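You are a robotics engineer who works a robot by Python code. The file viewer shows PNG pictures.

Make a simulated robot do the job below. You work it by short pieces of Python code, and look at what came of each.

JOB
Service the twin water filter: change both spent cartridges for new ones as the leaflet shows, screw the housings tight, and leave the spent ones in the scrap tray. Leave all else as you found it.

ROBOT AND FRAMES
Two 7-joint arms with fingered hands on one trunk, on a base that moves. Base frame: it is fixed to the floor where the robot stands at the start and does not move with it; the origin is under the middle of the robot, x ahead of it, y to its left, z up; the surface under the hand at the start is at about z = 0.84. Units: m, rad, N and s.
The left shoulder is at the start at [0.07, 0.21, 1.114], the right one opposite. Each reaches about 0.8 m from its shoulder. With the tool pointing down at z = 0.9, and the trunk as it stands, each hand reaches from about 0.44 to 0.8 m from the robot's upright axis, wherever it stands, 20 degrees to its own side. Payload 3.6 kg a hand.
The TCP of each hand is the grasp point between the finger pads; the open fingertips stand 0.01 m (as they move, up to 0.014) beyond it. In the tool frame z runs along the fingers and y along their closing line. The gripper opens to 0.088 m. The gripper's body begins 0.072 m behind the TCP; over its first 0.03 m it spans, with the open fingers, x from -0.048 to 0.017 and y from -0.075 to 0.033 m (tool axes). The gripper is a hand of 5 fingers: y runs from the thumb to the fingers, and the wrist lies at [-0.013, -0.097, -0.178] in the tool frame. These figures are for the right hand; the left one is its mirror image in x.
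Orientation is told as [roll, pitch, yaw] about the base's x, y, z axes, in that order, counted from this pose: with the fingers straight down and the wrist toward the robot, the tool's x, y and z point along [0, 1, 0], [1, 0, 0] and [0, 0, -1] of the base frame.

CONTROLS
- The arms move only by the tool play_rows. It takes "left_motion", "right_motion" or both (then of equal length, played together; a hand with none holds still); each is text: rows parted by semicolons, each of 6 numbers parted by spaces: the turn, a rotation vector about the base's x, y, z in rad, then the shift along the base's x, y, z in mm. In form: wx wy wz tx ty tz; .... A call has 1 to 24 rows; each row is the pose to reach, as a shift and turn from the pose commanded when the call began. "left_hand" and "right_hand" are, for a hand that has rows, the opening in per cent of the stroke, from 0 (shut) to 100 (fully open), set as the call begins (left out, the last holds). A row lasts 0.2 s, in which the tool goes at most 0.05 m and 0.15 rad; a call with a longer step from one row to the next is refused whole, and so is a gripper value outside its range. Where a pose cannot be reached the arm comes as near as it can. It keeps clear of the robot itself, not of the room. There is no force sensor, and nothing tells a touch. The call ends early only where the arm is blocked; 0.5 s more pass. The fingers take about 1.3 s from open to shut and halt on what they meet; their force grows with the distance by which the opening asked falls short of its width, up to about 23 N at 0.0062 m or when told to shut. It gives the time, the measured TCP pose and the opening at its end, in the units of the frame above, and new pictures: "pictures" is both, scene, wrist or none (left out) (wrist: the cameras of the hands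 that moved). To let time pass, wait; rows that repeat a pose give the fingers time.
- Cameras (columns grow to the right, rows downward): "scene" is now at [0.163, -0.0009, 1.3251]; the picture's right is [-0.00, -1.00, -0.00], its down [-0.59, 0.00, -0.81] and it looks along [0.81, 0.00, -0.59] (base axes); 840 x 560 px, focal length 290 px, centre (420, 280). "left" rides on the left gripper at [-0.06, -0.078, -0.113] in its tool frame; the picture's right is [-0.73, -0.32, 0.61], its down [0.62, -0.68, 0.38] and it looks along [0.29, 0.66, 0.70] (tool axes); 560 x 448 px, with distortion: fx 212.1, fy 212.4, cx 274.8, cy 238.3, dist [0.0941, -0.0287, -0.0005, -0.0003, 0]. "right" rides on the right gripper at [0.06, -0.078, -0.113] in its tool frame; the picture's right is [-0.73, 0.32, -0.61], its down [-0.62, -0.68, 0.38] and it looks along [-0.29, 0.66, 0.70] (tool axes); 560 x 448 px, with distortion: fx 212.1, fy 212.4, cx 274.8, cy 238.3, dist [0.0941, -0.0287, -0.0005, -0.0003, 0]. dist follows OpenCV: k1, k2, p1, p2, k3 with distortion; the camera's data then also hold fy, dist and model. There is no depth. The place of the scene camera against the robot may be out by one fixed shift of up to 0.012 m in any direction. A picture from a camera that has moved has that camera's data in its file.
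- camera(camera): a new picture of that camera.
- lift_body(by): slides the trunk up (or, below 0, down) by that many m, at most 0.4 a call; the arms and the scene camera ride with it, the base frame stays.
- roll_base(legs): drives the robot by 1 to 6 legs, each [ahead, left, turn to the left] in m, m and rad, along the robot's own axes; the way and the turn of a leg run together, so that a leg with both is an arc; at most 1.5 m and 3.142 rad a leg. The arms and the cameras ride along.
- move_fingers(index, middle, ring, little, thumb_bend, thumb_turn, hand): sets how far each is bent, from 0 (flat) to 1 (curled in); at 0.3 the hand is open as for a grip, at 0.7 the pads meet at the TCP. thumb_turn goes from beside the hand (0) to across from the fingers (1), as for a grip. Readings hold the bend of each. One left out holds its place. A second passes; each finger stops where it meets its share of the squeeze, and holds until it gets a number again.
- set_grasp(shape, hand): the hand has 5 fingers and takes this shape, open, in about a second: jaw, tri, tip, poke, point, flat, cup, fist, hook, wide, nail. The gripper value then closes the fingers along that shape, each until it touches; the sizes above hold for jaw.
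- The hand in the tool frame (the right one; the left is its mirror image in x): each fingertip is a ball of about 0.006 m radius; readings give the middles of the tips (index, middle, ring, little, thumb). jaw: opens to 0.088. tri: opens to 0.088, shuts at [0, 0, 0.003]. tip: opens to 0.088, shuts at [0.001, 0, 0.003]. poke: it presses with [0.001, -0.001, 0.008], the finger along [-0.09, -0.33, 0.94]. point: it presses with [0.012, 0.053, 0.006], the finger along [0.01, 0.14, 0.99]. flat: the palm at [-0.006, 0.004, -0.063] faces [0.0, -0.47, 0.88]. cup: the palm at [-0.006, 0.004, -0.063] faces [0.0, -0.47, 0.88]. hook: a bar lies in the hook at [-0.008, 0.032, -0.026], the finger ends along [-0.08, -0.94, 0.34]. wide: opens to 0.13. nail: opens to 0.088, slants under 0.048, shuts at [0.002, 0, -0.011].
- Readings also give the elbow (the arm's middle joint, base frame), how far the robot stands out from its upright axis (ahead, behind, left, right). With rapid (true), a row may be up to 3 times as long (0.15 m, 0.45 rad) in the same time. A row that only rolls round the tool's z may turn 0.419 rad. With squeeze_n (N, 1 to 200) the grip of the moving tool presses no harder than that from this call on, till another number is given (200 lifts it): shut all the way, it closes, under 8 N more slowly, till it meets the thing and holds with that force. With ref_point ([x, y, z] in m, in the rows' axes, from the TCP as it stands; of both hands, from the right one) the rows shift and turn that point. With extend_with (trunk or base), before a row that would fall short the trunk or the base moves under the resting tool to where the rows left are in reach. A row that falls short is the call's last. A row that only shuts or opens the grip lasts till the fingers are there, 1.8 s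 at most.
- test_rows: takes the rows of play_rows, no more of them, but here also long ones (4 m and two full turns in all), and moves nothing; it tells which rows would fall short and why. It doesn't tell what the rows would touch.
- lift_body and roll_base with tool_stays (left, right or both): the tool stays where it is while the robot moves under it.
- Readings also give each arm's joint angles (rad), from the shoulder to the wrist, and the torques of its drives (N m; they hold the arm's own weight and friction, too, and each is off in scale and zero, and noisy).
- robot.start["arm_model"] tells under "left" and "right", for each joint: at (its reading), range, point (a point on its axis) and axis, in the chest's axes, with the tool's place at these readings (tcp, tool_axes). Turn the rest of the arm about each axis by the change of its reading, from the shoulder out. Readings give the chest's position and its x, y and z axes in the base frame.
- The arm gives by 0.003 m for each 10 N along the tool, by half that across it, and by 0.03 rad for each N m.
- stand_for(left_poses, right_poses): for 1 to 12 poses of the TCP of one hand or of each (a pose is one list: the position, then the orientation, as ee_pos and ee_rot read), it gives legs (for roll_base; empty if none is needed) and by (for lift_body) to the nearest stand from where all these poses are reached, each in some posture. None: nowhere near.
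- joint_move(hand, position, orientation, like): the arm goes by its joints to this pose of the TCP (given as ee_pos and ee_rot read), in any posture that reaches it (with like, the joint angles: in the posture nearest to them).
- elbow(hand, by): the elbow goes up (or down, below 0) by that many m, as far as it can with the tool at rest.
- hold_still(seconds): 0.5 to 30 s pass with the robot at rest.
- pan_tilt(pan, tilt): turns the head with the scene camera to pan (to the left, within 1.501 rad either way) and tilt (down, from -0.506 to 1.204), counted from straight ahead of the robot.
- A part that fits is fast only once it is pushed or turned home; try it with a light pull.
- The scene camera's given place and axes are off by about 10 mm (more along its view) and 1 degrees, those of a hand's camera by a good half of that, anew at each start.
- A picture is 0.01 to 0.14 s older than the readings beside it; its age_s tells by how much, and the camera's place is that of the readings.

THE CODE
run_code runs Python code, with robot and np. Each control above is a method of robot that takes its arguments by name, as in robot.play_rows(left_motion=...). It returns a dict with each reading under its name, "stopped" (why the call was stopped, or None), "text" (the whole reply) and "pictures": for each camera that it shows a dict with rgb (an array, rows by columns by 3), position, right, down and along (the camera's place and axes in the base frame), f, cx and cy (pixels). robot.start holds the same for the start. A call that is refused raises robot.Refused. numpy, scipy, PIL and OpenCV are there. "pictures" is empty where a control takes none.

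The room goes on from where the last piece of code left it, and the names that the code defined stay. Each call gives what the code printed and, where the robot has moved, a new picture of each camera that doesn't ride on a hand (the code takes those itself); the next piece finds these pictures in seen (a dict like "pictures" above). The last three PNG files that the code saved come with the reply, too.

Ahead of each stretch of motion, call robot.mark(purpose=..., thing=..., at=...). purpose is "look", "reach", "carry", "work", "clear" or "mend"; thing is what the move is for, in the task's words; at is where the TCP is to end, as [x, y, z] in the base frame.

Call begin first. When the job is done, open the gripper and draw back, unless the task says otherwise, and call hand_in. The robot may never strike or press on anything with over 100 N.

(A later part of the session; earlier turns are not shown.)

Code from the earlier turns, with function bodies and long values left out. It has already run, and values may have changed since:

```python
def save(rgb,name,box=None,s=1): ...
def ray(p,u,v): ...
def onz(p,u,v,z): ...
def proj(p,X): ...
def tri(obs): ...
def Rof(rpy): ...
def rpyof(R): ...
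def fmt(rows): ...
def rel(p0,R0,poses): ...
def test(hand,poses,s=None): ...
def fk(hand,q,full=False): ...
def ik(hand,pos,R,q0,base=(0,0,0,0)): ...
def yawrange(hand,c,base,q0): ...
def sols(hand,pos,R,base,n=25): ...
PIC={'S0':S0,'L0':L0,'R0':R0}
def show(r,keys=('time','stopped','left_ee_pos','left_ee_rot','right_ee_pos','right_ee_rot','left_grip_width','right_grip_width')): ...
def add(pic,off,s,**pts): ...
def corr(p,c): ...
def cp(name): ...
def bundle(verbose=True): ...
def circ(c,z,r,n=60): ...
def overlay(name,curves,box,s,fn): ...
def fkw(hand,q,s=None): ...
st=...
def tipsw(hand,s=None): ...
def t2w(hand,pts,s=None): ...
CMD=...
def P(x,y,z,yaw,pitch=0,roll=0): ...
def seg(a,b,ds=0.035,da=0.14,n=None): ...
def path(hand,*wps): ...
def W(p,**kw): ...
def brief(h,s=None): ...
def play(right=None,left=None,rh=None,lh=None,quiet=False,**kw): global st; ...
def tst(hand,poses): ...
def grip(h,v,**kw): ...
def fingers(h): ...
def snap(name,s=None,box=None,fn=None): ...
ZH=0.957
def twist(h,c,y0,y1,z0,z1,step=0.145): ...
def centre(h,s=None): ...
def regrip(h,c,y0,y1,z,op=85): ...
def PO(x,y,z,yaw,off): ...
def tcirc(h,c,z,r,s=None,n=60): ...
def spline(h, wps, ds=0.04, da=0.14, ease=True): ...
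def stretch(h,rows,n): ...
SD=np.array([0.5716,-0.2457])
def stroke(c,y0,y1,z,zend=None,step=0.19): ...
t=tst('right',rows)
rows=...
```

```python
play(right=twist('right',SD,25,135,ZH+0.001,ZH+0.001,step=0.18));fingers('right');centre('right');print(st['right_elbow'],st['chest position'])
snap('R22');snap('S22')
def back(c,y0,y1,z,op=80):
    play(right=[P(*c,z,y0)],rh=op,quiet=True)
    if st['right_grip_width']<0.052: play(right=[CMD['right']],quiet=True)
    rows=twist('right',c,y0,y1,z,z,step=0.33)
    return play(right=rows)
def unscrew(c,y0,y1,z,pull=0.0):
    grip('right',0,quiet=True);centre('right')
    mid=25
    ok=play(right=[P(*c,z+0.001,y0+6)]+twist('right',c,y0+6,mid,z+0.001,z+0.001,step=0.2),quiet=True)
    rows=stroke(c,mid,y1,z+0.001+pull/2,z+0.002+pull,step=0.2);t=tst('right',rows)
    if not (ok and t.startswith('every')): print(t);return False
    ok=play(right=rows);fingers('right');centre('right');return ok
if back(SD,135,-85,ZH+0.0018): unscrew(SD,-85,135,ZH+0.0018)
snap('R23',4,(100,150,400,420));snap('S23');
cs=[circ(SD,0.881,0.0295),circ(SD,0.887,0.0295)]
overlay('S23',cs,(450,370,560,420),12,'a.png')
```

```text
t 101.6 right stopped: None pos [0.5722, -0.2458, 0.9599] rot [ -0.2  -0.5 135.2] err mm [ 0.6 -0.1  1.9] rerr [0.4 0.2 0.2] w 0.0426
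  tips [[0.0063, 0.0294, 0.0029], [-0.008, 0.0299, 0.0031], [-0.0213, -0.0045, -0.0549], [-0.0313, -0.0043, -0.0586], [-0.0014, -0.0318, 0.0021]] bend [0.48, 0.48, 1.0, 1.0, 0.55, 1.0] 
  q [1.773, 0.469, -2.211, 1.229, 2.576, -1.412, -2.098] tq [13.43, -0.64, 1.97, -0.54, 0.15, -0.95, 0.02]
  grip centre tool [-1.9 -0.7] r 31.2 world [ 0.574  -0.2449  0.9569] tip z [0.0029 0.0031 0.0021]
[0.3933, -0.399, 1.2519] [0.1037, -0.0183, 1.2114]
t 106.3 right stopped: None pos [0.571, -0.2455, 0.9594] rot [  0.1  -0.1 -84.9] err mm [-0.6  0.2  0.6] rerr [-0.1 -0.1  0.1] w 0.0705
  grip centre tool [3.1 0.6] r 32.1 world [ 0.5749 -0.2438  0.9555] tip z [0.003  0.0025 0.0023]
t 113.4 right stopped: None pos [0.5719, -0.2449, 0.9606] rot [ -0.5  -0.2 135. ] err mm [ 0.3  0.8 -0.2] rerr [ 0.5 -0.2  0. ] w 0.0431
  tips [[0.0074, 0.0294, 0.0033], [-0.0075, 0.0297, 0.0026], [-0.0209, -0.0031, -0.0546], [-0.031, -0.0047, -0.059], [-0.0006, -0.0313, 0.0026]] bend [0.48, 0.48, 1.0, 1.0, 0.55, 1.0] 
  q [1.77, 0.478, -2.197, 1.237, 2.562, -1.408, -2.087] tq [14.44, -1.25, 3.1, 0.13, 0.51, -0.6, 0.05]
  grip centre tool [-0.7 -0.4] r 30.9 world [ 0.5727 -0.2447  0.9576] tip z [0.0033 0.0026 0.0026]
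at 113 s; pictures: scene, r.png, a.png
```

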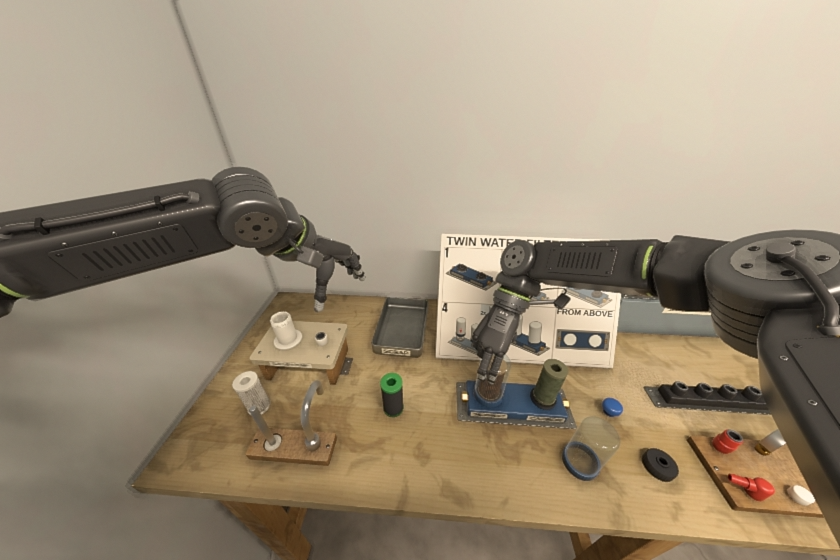

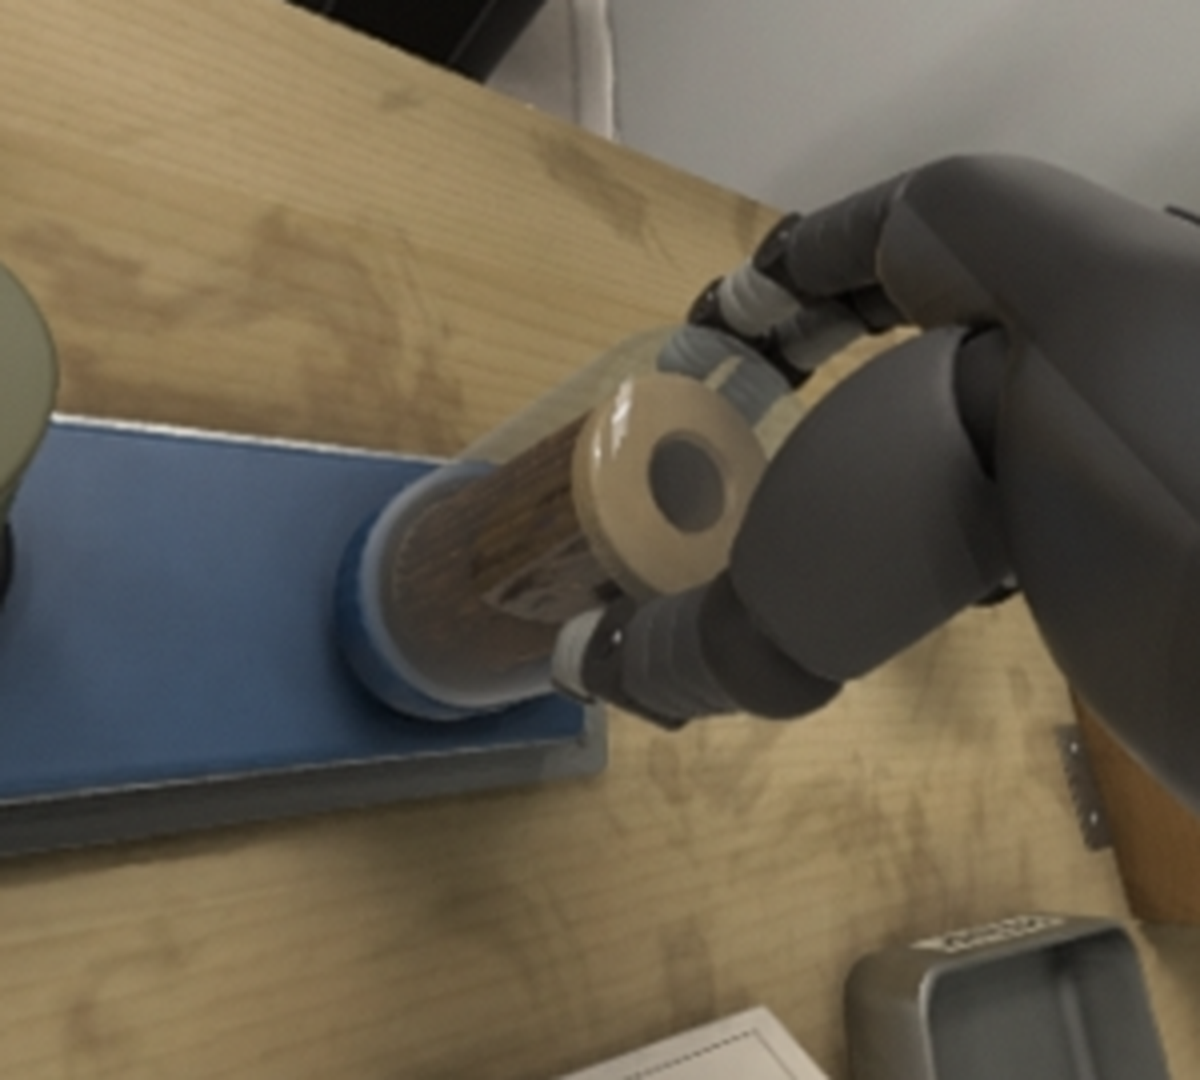

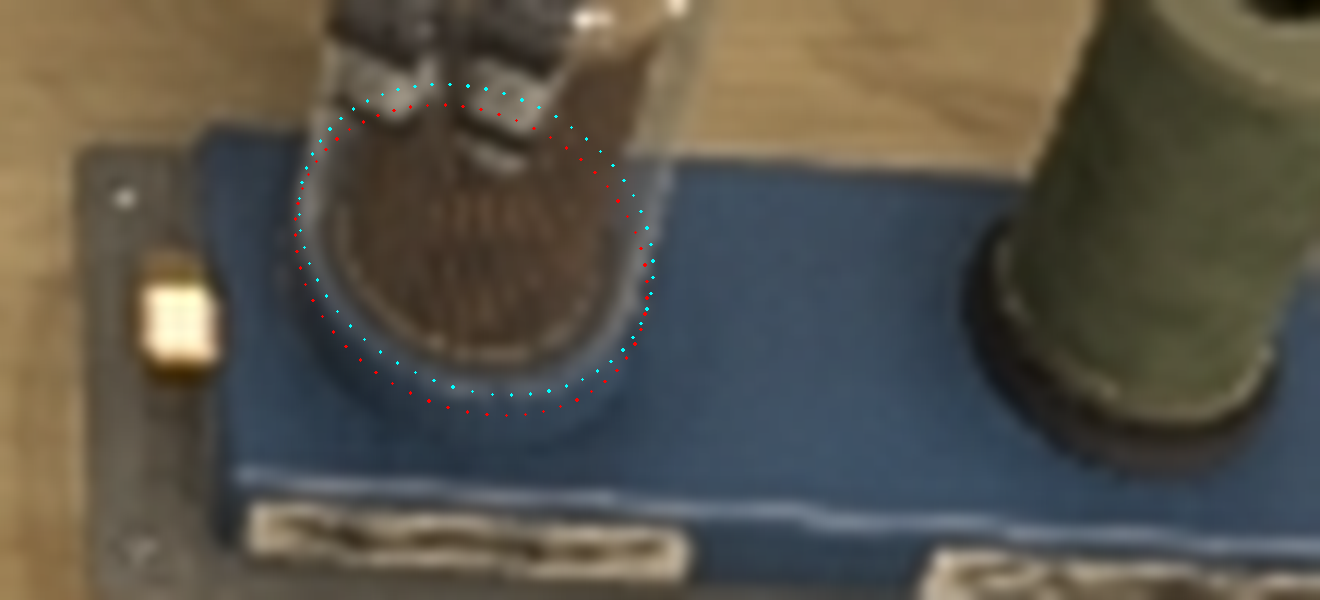

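```python
SD=np.array([0.572,-0.2455])
ok=back(SD,135,-85,ZH+0.0036) and unscrew(SD,-85,135,ZH+0.0036)
ok=ok and back(SD,135,-85,ZH+0.0054) and unscrew(SD,-85,135,ZH+0.0054,pull=0.003)
snap('R24',4,(100,150,400,420));snap('S24');
overlay('S24',cs,(450,370,560,420),12,'a.png')
```

```text
t 117.9 right stopped: None pos [0.572, -0.2447, 0.9602] rot [  0.3  -0.1 -85. ] err mm [ 0.   0.8 -0.4] rerr [-0.1 -0.3 -0. ] w 0.07
  grip centre tool [ 0.3 -0. ] r 32.1 world [ 0.5725 -0.2444  0.9569] tip z [0.0031 0.0033 0.0031]
t 125.2 right stopped: None pos [0.5719, -0.2453, 0.9624] rot [ 2.000e-01 -1.000e-01  1.352e+02] err mm [-0.1  0.2 -0.2] rerr [-0.1  0.2  0.2] w 0.0434
  tips [[0.0075, 0.0309, 0.0036], [-0.0074, 0.0311, 0.0036], [-0.0208, -0.0047, -0.055], [-0.0308, -0.0043, -0.0599], [0.0002, -0.0311, 0.0025]] bend [0.48, 0.48, 1.0, 1.0, 0.55, 1.0] 
  q [1.784, 0.464, -2.224, 1.229, 2.583, -1.412, -2.094] tq [14.81, -1.39, 3.6, -0.39, 0.41, -0.1, -0.07]
  grip centre tool [-0.4  0.4] r 31.5 world [ 0.5719 -0.2448  0.9594] tip z [0.0036 0.0036 0.0025]
t 129.8 right stopped: None pos [0.5721, -0.2458, 0.9629] rot [ -0.2   0.1 -85. ] err mm [ 0.1 -0.3  0.5] rerr [ 0.1  0.2 -0. ] w 0.0702
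  grip centre tool [-1.  -0.4] r 31.6 world [ 0.5718 -0.2447  0.9603] tip z [0.0036 0.0022 0.0031]
t 137.0 right stopped: None pos [0.572, -0.2449, 0.9666] rot [  0.2  -0.2 135. ] err mm [ 0.   0.6 -0.8] rerr [ 0.   0.3 -0. ] w 0.0427
  tips [[0.008, 0.0301, 0.0039], [-0.0064, 0.0314, 0.0043], [-0.0214, -0.0036, -0.055], [-0.0309, -0.0046, -0.0605], [-0.0005, -0.0308, 0.0032]] bend [0.48, 0.48, 1.0, 1.0, 0.55, 1.0] 
  q [1.815, 0.459, -2.257, 1.241, 2.615, -1.407, -2.105] tq [18.49, -1.19, 5.31, -2.43, 0.7, -0.23, -0.16]
  grip centre tool [-1.9  0.4] r 31.3 world [ 0.573  -0.2432  0.9636] tip z [0.0039 0.0043 0.0032]
at 137 s; pictures: scene, r.png, a.png
```

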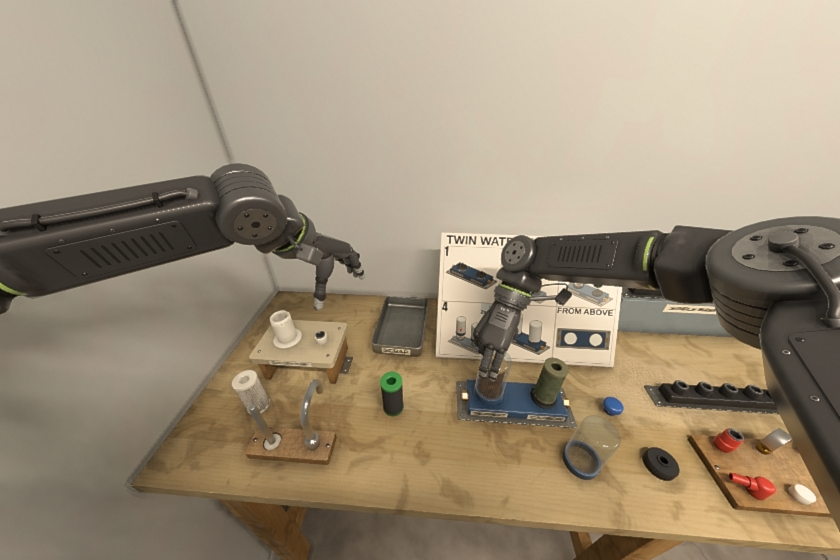

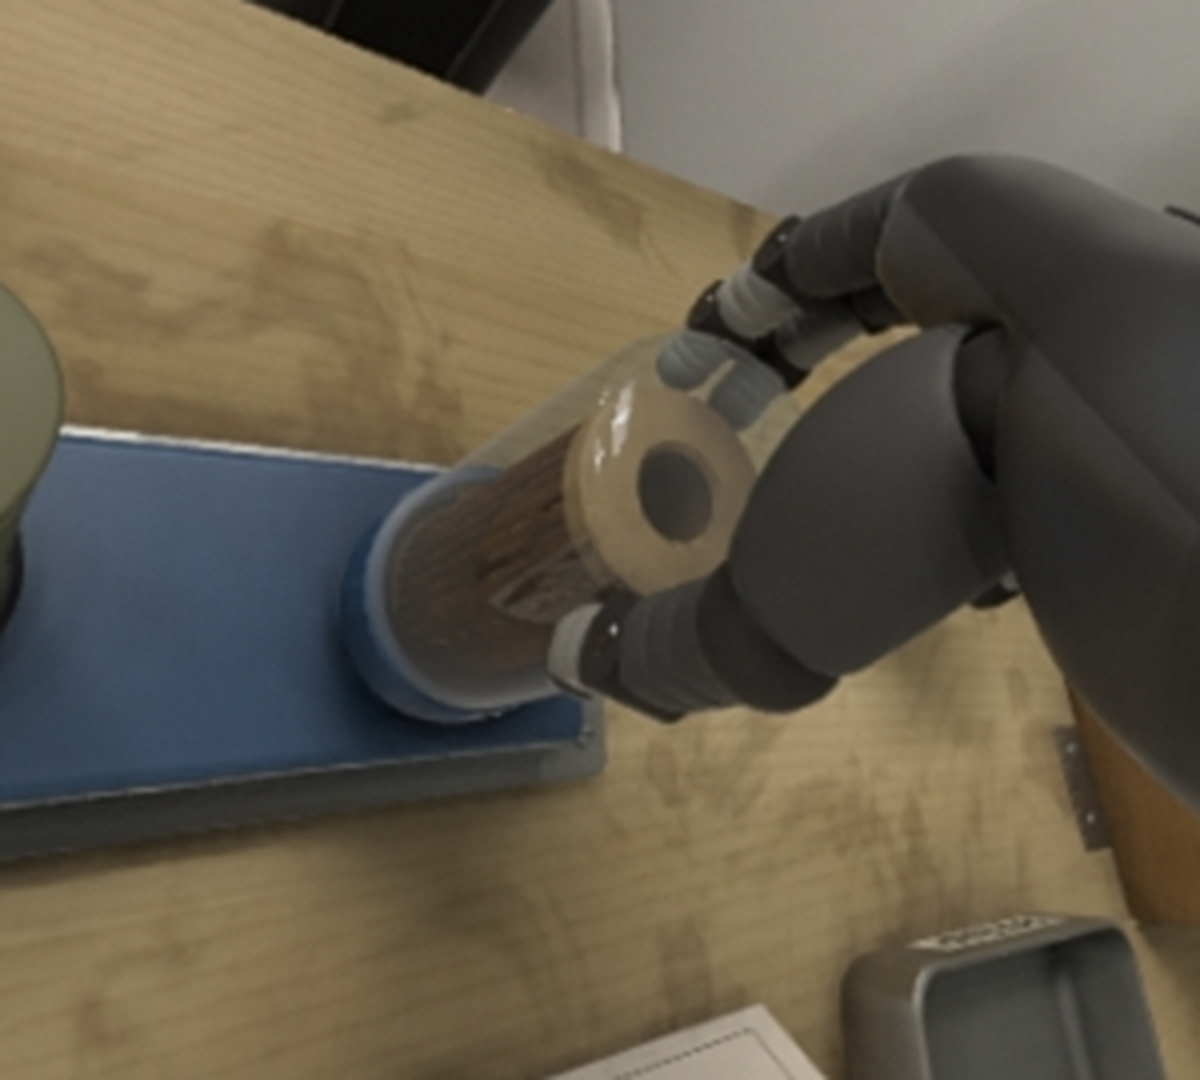

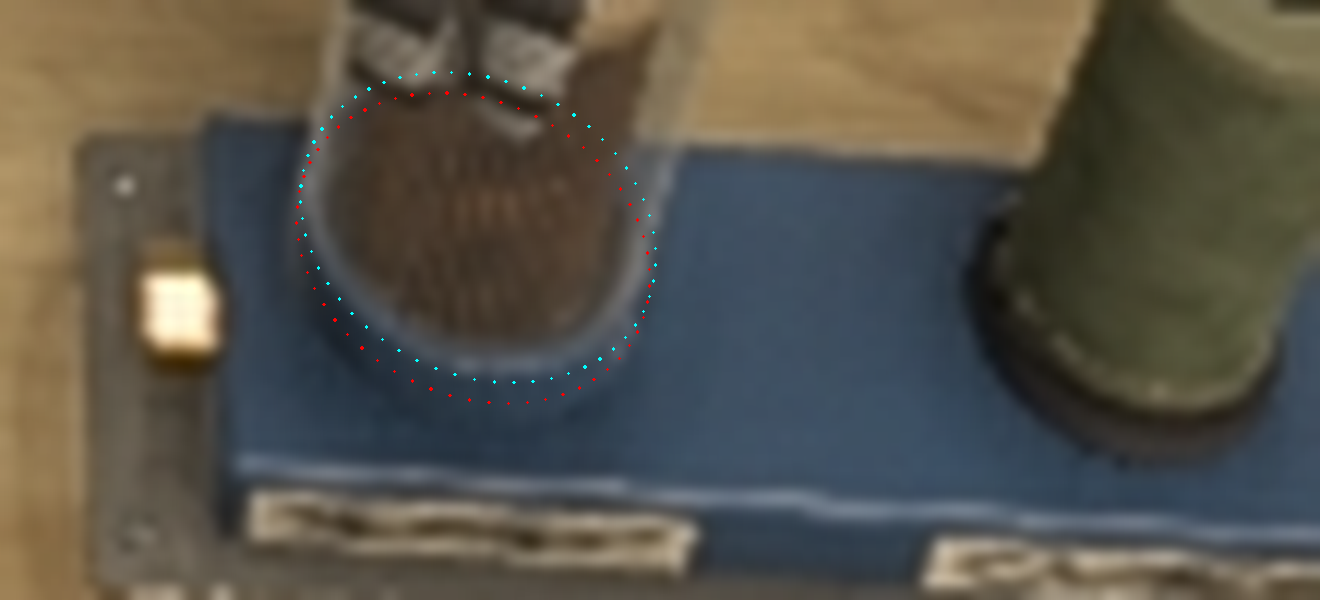

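```python
ok=back(SD,135,-85,ZH+0.0073) and unscrew(SD,-85,135,ZH+0.0073,pull=0.0045)
snap('R25',4,(100,150,400,420));snap('S25');
overlay('S25',cs,(450,370,560,420),12,'a.png')
```

```text
t 141.0 right stopped: None pos [0.5724, -0.2464, 0.9647] rot [  0.3  -0.2 -84.9] err mm [ 0.4 -0.9  0.4] rerr [-0.2 -0.4  0.1] w 0.0721
  grip centre tool [-2.1 -0.2] r 31.4 world [ 0.5698 -0.2458  0.9628] tip z [0.004  0.0033 0.0034]
t 148.4 right stopped: None pos [0.5722, -0.2452, 0.9698] rot [  0.2  -0.2 135. ] err mm [ 0.2  0.3 -1. ] rerr [0.  0.3 0. ] w 0.0435
  tips [[0.0072, 0.03, 0.0032], [-0.0067, 0.0294, 0.0033], [-0.0211, -0.0041, -0.0547], [-0.0309, -0.0059, -0.0586], [-0.0025, -0.0301, 0.0028]] bend [0.48, 0.48, 1.0, 1.0, 0.53, 1.0] 
  q [1.819, 0.454, -2.264, 1.236, 2.623, -1.408, -2.11] tq [15.24, -1.31, 3.89, -1.29, 0.45, -0.38, -0.04]
  grip centre tool [1.5 0.1] r 30.5 world [ 0.571  -0.2462  0.9668] tip z [0.0032 0.0033 0.0028]
at 148 s; pictures: scene, r.png, a.png
```

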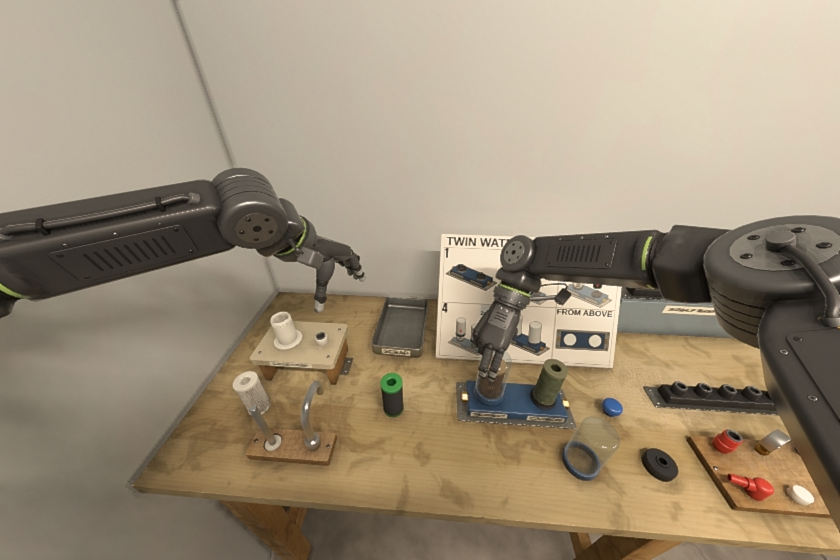

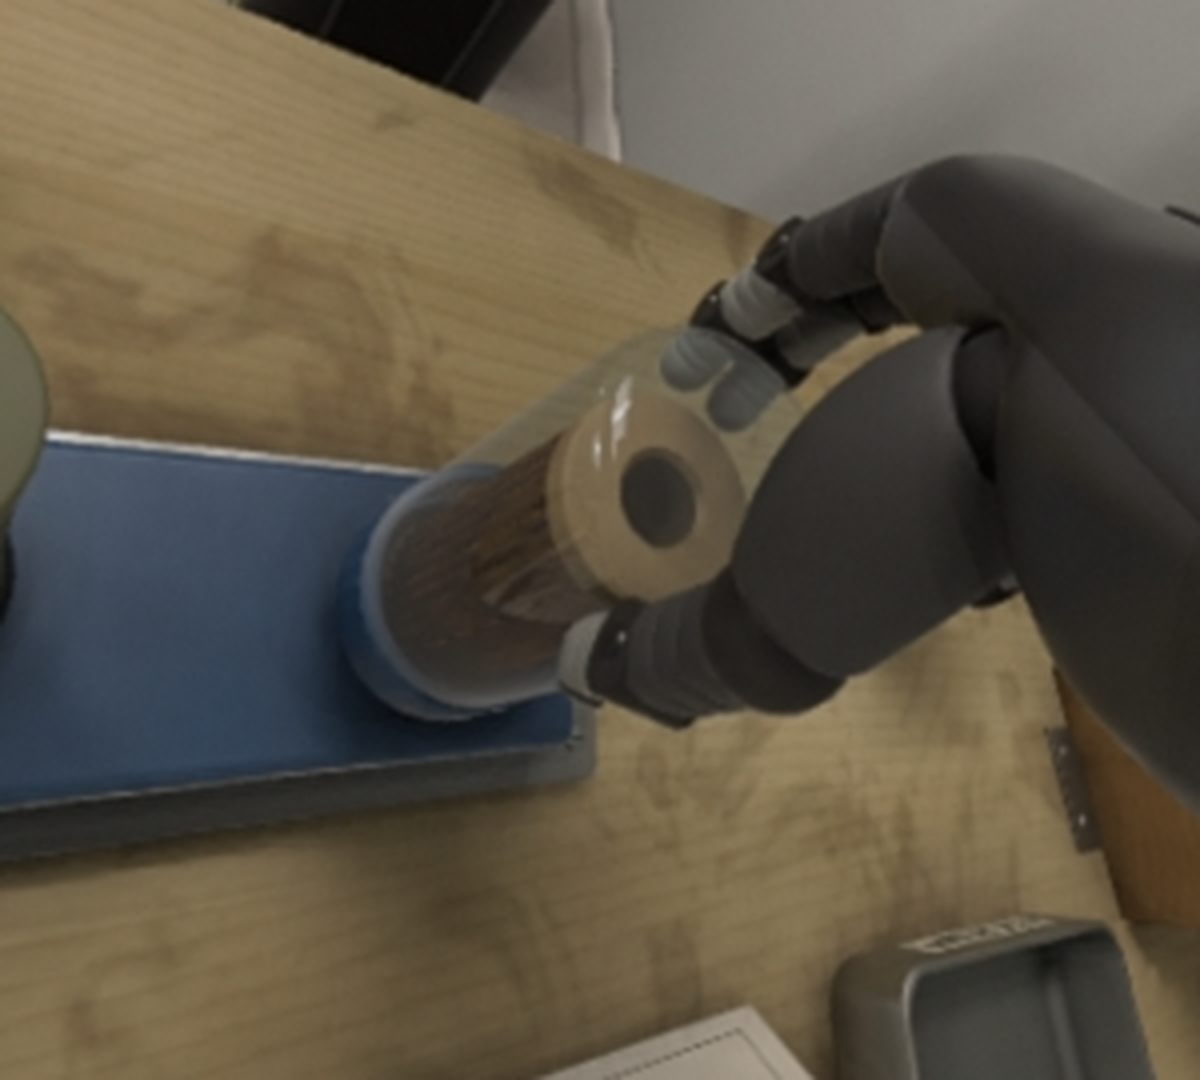

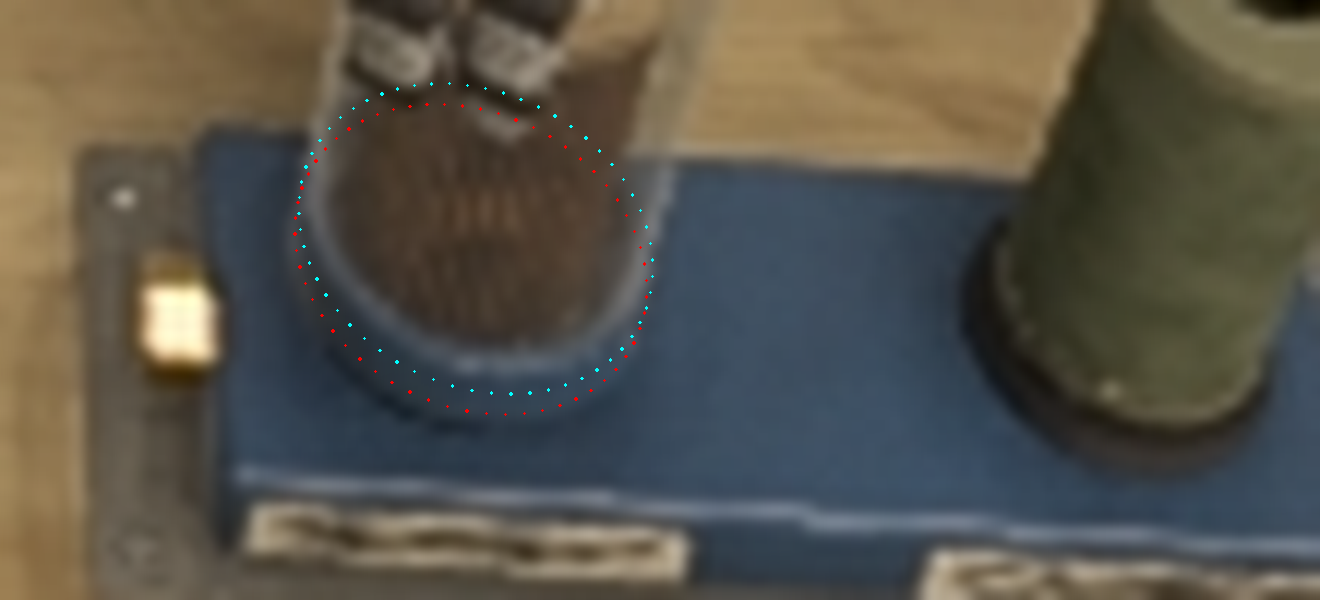

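```python
robot.mark(purpose='carry',thing='sediment housing',at=[0.46,-0.25,0.934])
off=(0.001,0)
rows=[PO(*SD,0.975,135,off),PO(*SD,0.980,134,off)]
print(tst('right',rows));play(right=rows);fingers('right')
if st['right_ee_pos'][2]>0.9775:
    rows=[PO(*SD,z,y,off) for z,y in ((0.986,127),(0.995,119),(1.006,111),(1.018,103),(1.03,95))]
    t=tst('right',rows);print(t)
    if t.startswith('every'): play(right=rows);centre('right')
snap('R26',4,(100,150,400,420));snap('S26',8,(430,300,610,440))
```

```text
every row is in reach
t 149.4 right stopped: None pos [0.5719, -0.2461, 0.9801] rot [0.00e+00 1.00e-01 1.34e+02] err mm [-0.8 -1.3  0.1] rerr [-0.1 -0.1  0. ] w 0.0435
  tips [[0.0072, 0.03, 0.0032], [-0.0067, 0.0294, 0.0033], [-0.0211, -0.0041, -0.0547], [-0.0309, -0.0059, -0.0586], [-0.0012, -0.0311, 0.0028]] bend [0.48, 0.48, 1.0, 1.0, 0.53, 1.0] 
  q [1.857, 0.454, -2.29, 1.257, 2.653, -1.395, -2.096] tq [14.8, -1.45, 3.96, -1.5, 0.49, -0.43, 0.02]
every row is in reach
t 151.0 right stopped: None pos [0.5723, -0.2449, 1.0289] rot [ 0.  -0.1 95. ] err mm [-0.7  0.5 -1.1] rerr [ 0.1  0.  -0. ] w 0.0435
  grip centre tool [ 1.6 -0.5] r 31.1 world [ 0.5707 -0.2456  1.0259] tip z [0.0032 0.0035 0.0027]
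at 151 s; pictures: scene, r.png, s.png
```

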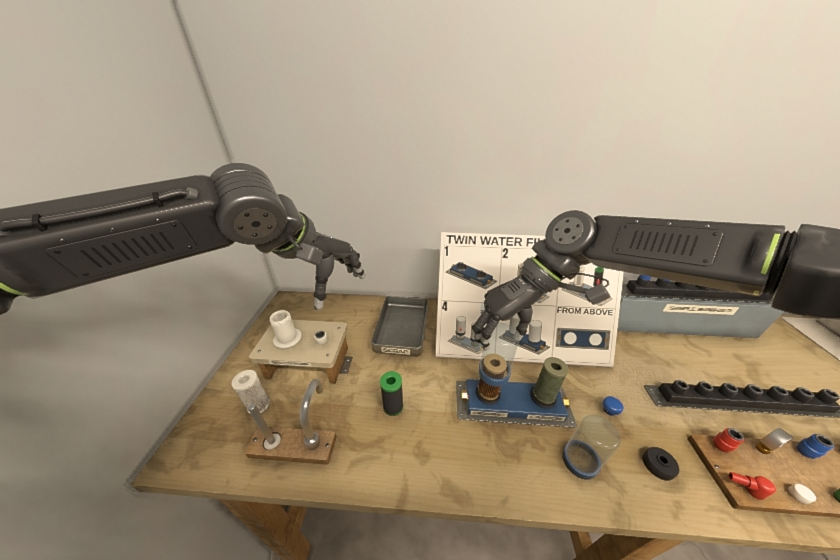

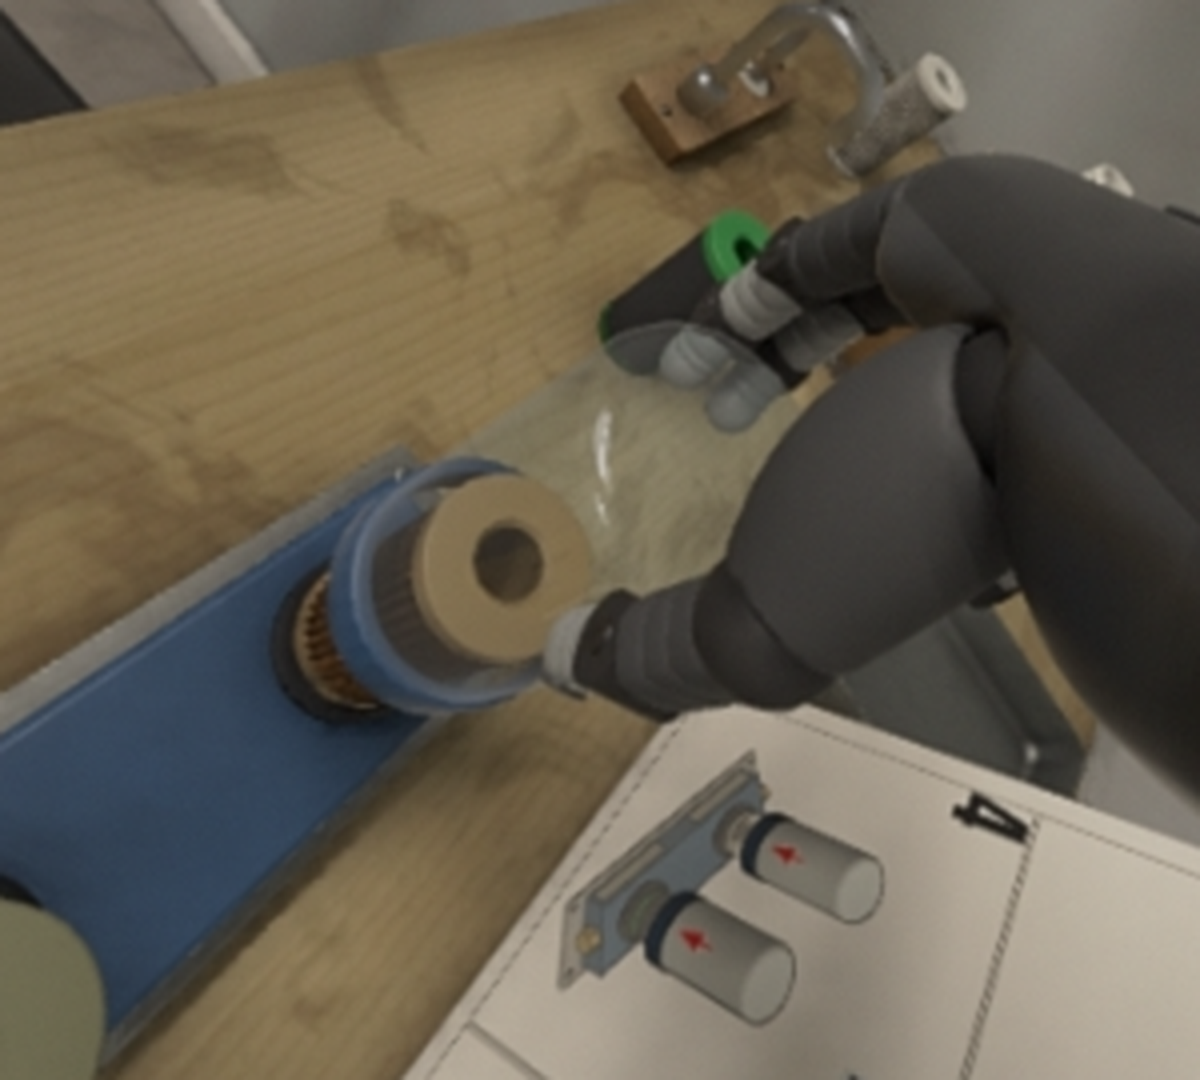

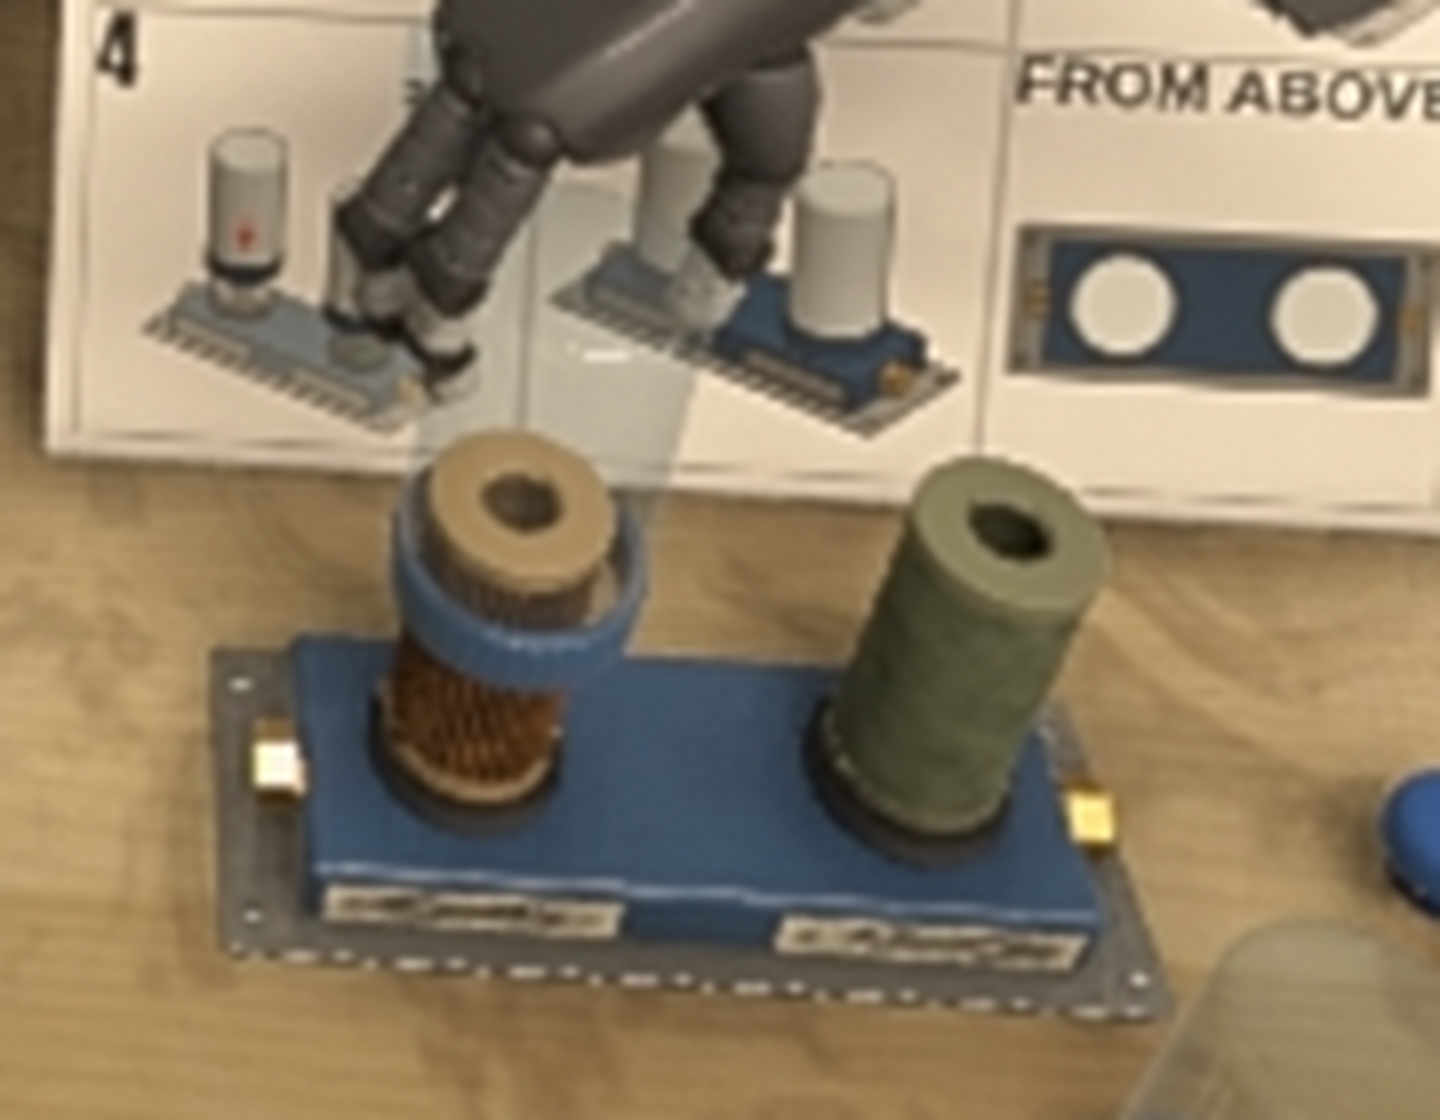

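```python
B=np.array([0.46,-0.25])
rows=[PO(*SD,1.052,88,off),PO(*SD,1.074,81,off),PO(SD[0]-0.02,SD[1]-0.001,1.082,76,off),PO(SD[0]-0.055,SD[1]-0.002,1.08,72,off),PO(B[0]+0.025,B[1],1.067,70,off),PO(B[0]+0.005,B[1],1.037,70,off),PO(*B,1.0,70,off),PO(*B,0.97,70,off),PO(*B,0.95,70,off),PO(*B,0.939,70,off),PO(*B,0.934,70,off),PO(*B,0.931,70,off)]
t=tst('right',rows);print(t)
if t.startswith('every'):
    play(right=rows);fingers('right');centre('right')
snap('R27',4,(100,150,400,420));snap('S27',8,(440,370,620,490))
```

```text
every row is in reach
t 154.5 right stopped: None pos [0.4611, -0.2502, 0.9318] rot [ 0.1  0.1 70. ] err mm [0.2 0.1 0.8] rerr [-0.   0.1  0. ] w 0.0433
  tips [[0.0072, 0.03, 0.0032], [-0.0066, 0.0294, 0.0035], [-0.0211, -0.0041, -0.0547], [-0.0309, -0.0059, -0.0586], [-0.0007, -0.0321, 0.0026]] bend [0.48, 0.48, 1.0, 1.0, 0.53, 1.0] 
  q [1.789, 1.14, -2.164, 2.147, 1.819, -0.618, -0.63] tq [8.81, -2.24, 4.06, 1.47, 0.16, 0.31, 0.02]
  grip centre tool [ 1.6 -0.8] r 31.3 world [ 0.4593 -0.2504  0.9288] tip z [0.0032 0.0035 0.0026]
at 154 s; pictures: scene, r.png, s.png
```

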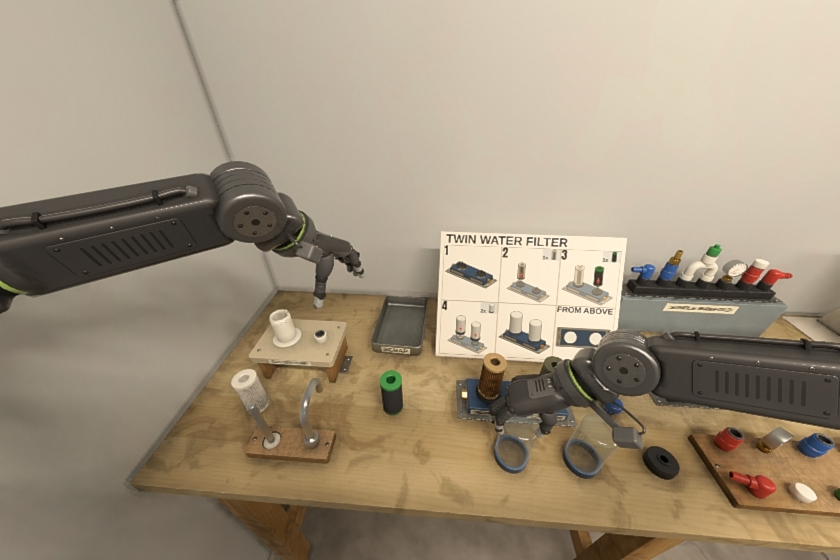

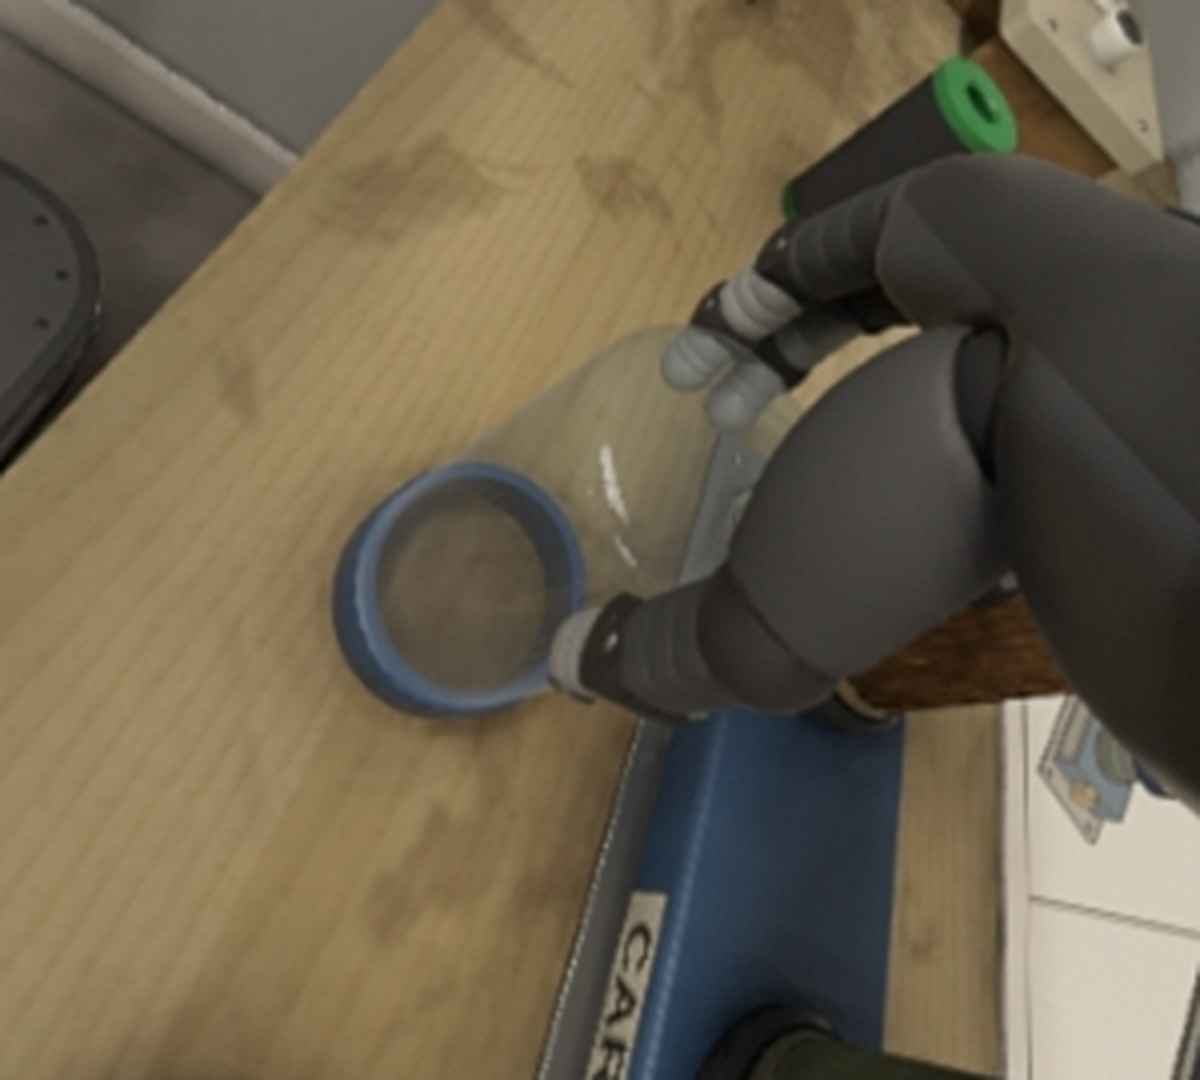

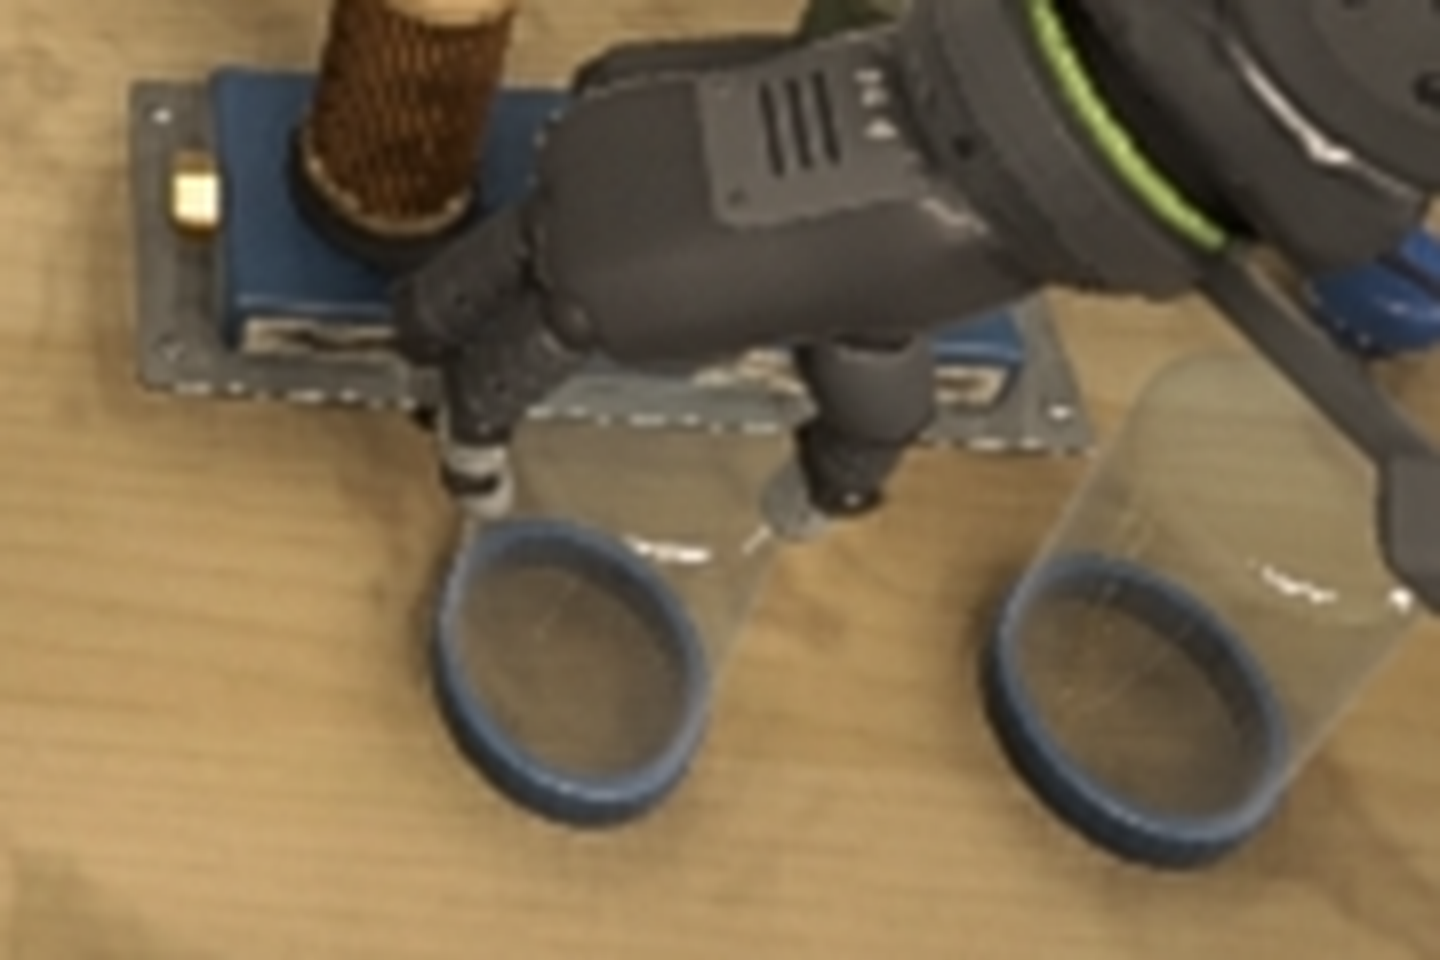

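```python
save(PIC['L18']['rgb'],'a.png',(260,150,560,380),5)
save(PIC['S27']['rgb'],'b.png',(220,285,480,470),6)
save(PIC['L18']['rgb'],'c.png',(230,0,560,160),5)
```

```text
at 154 s; pictures: a.png, b.png, c.png
```

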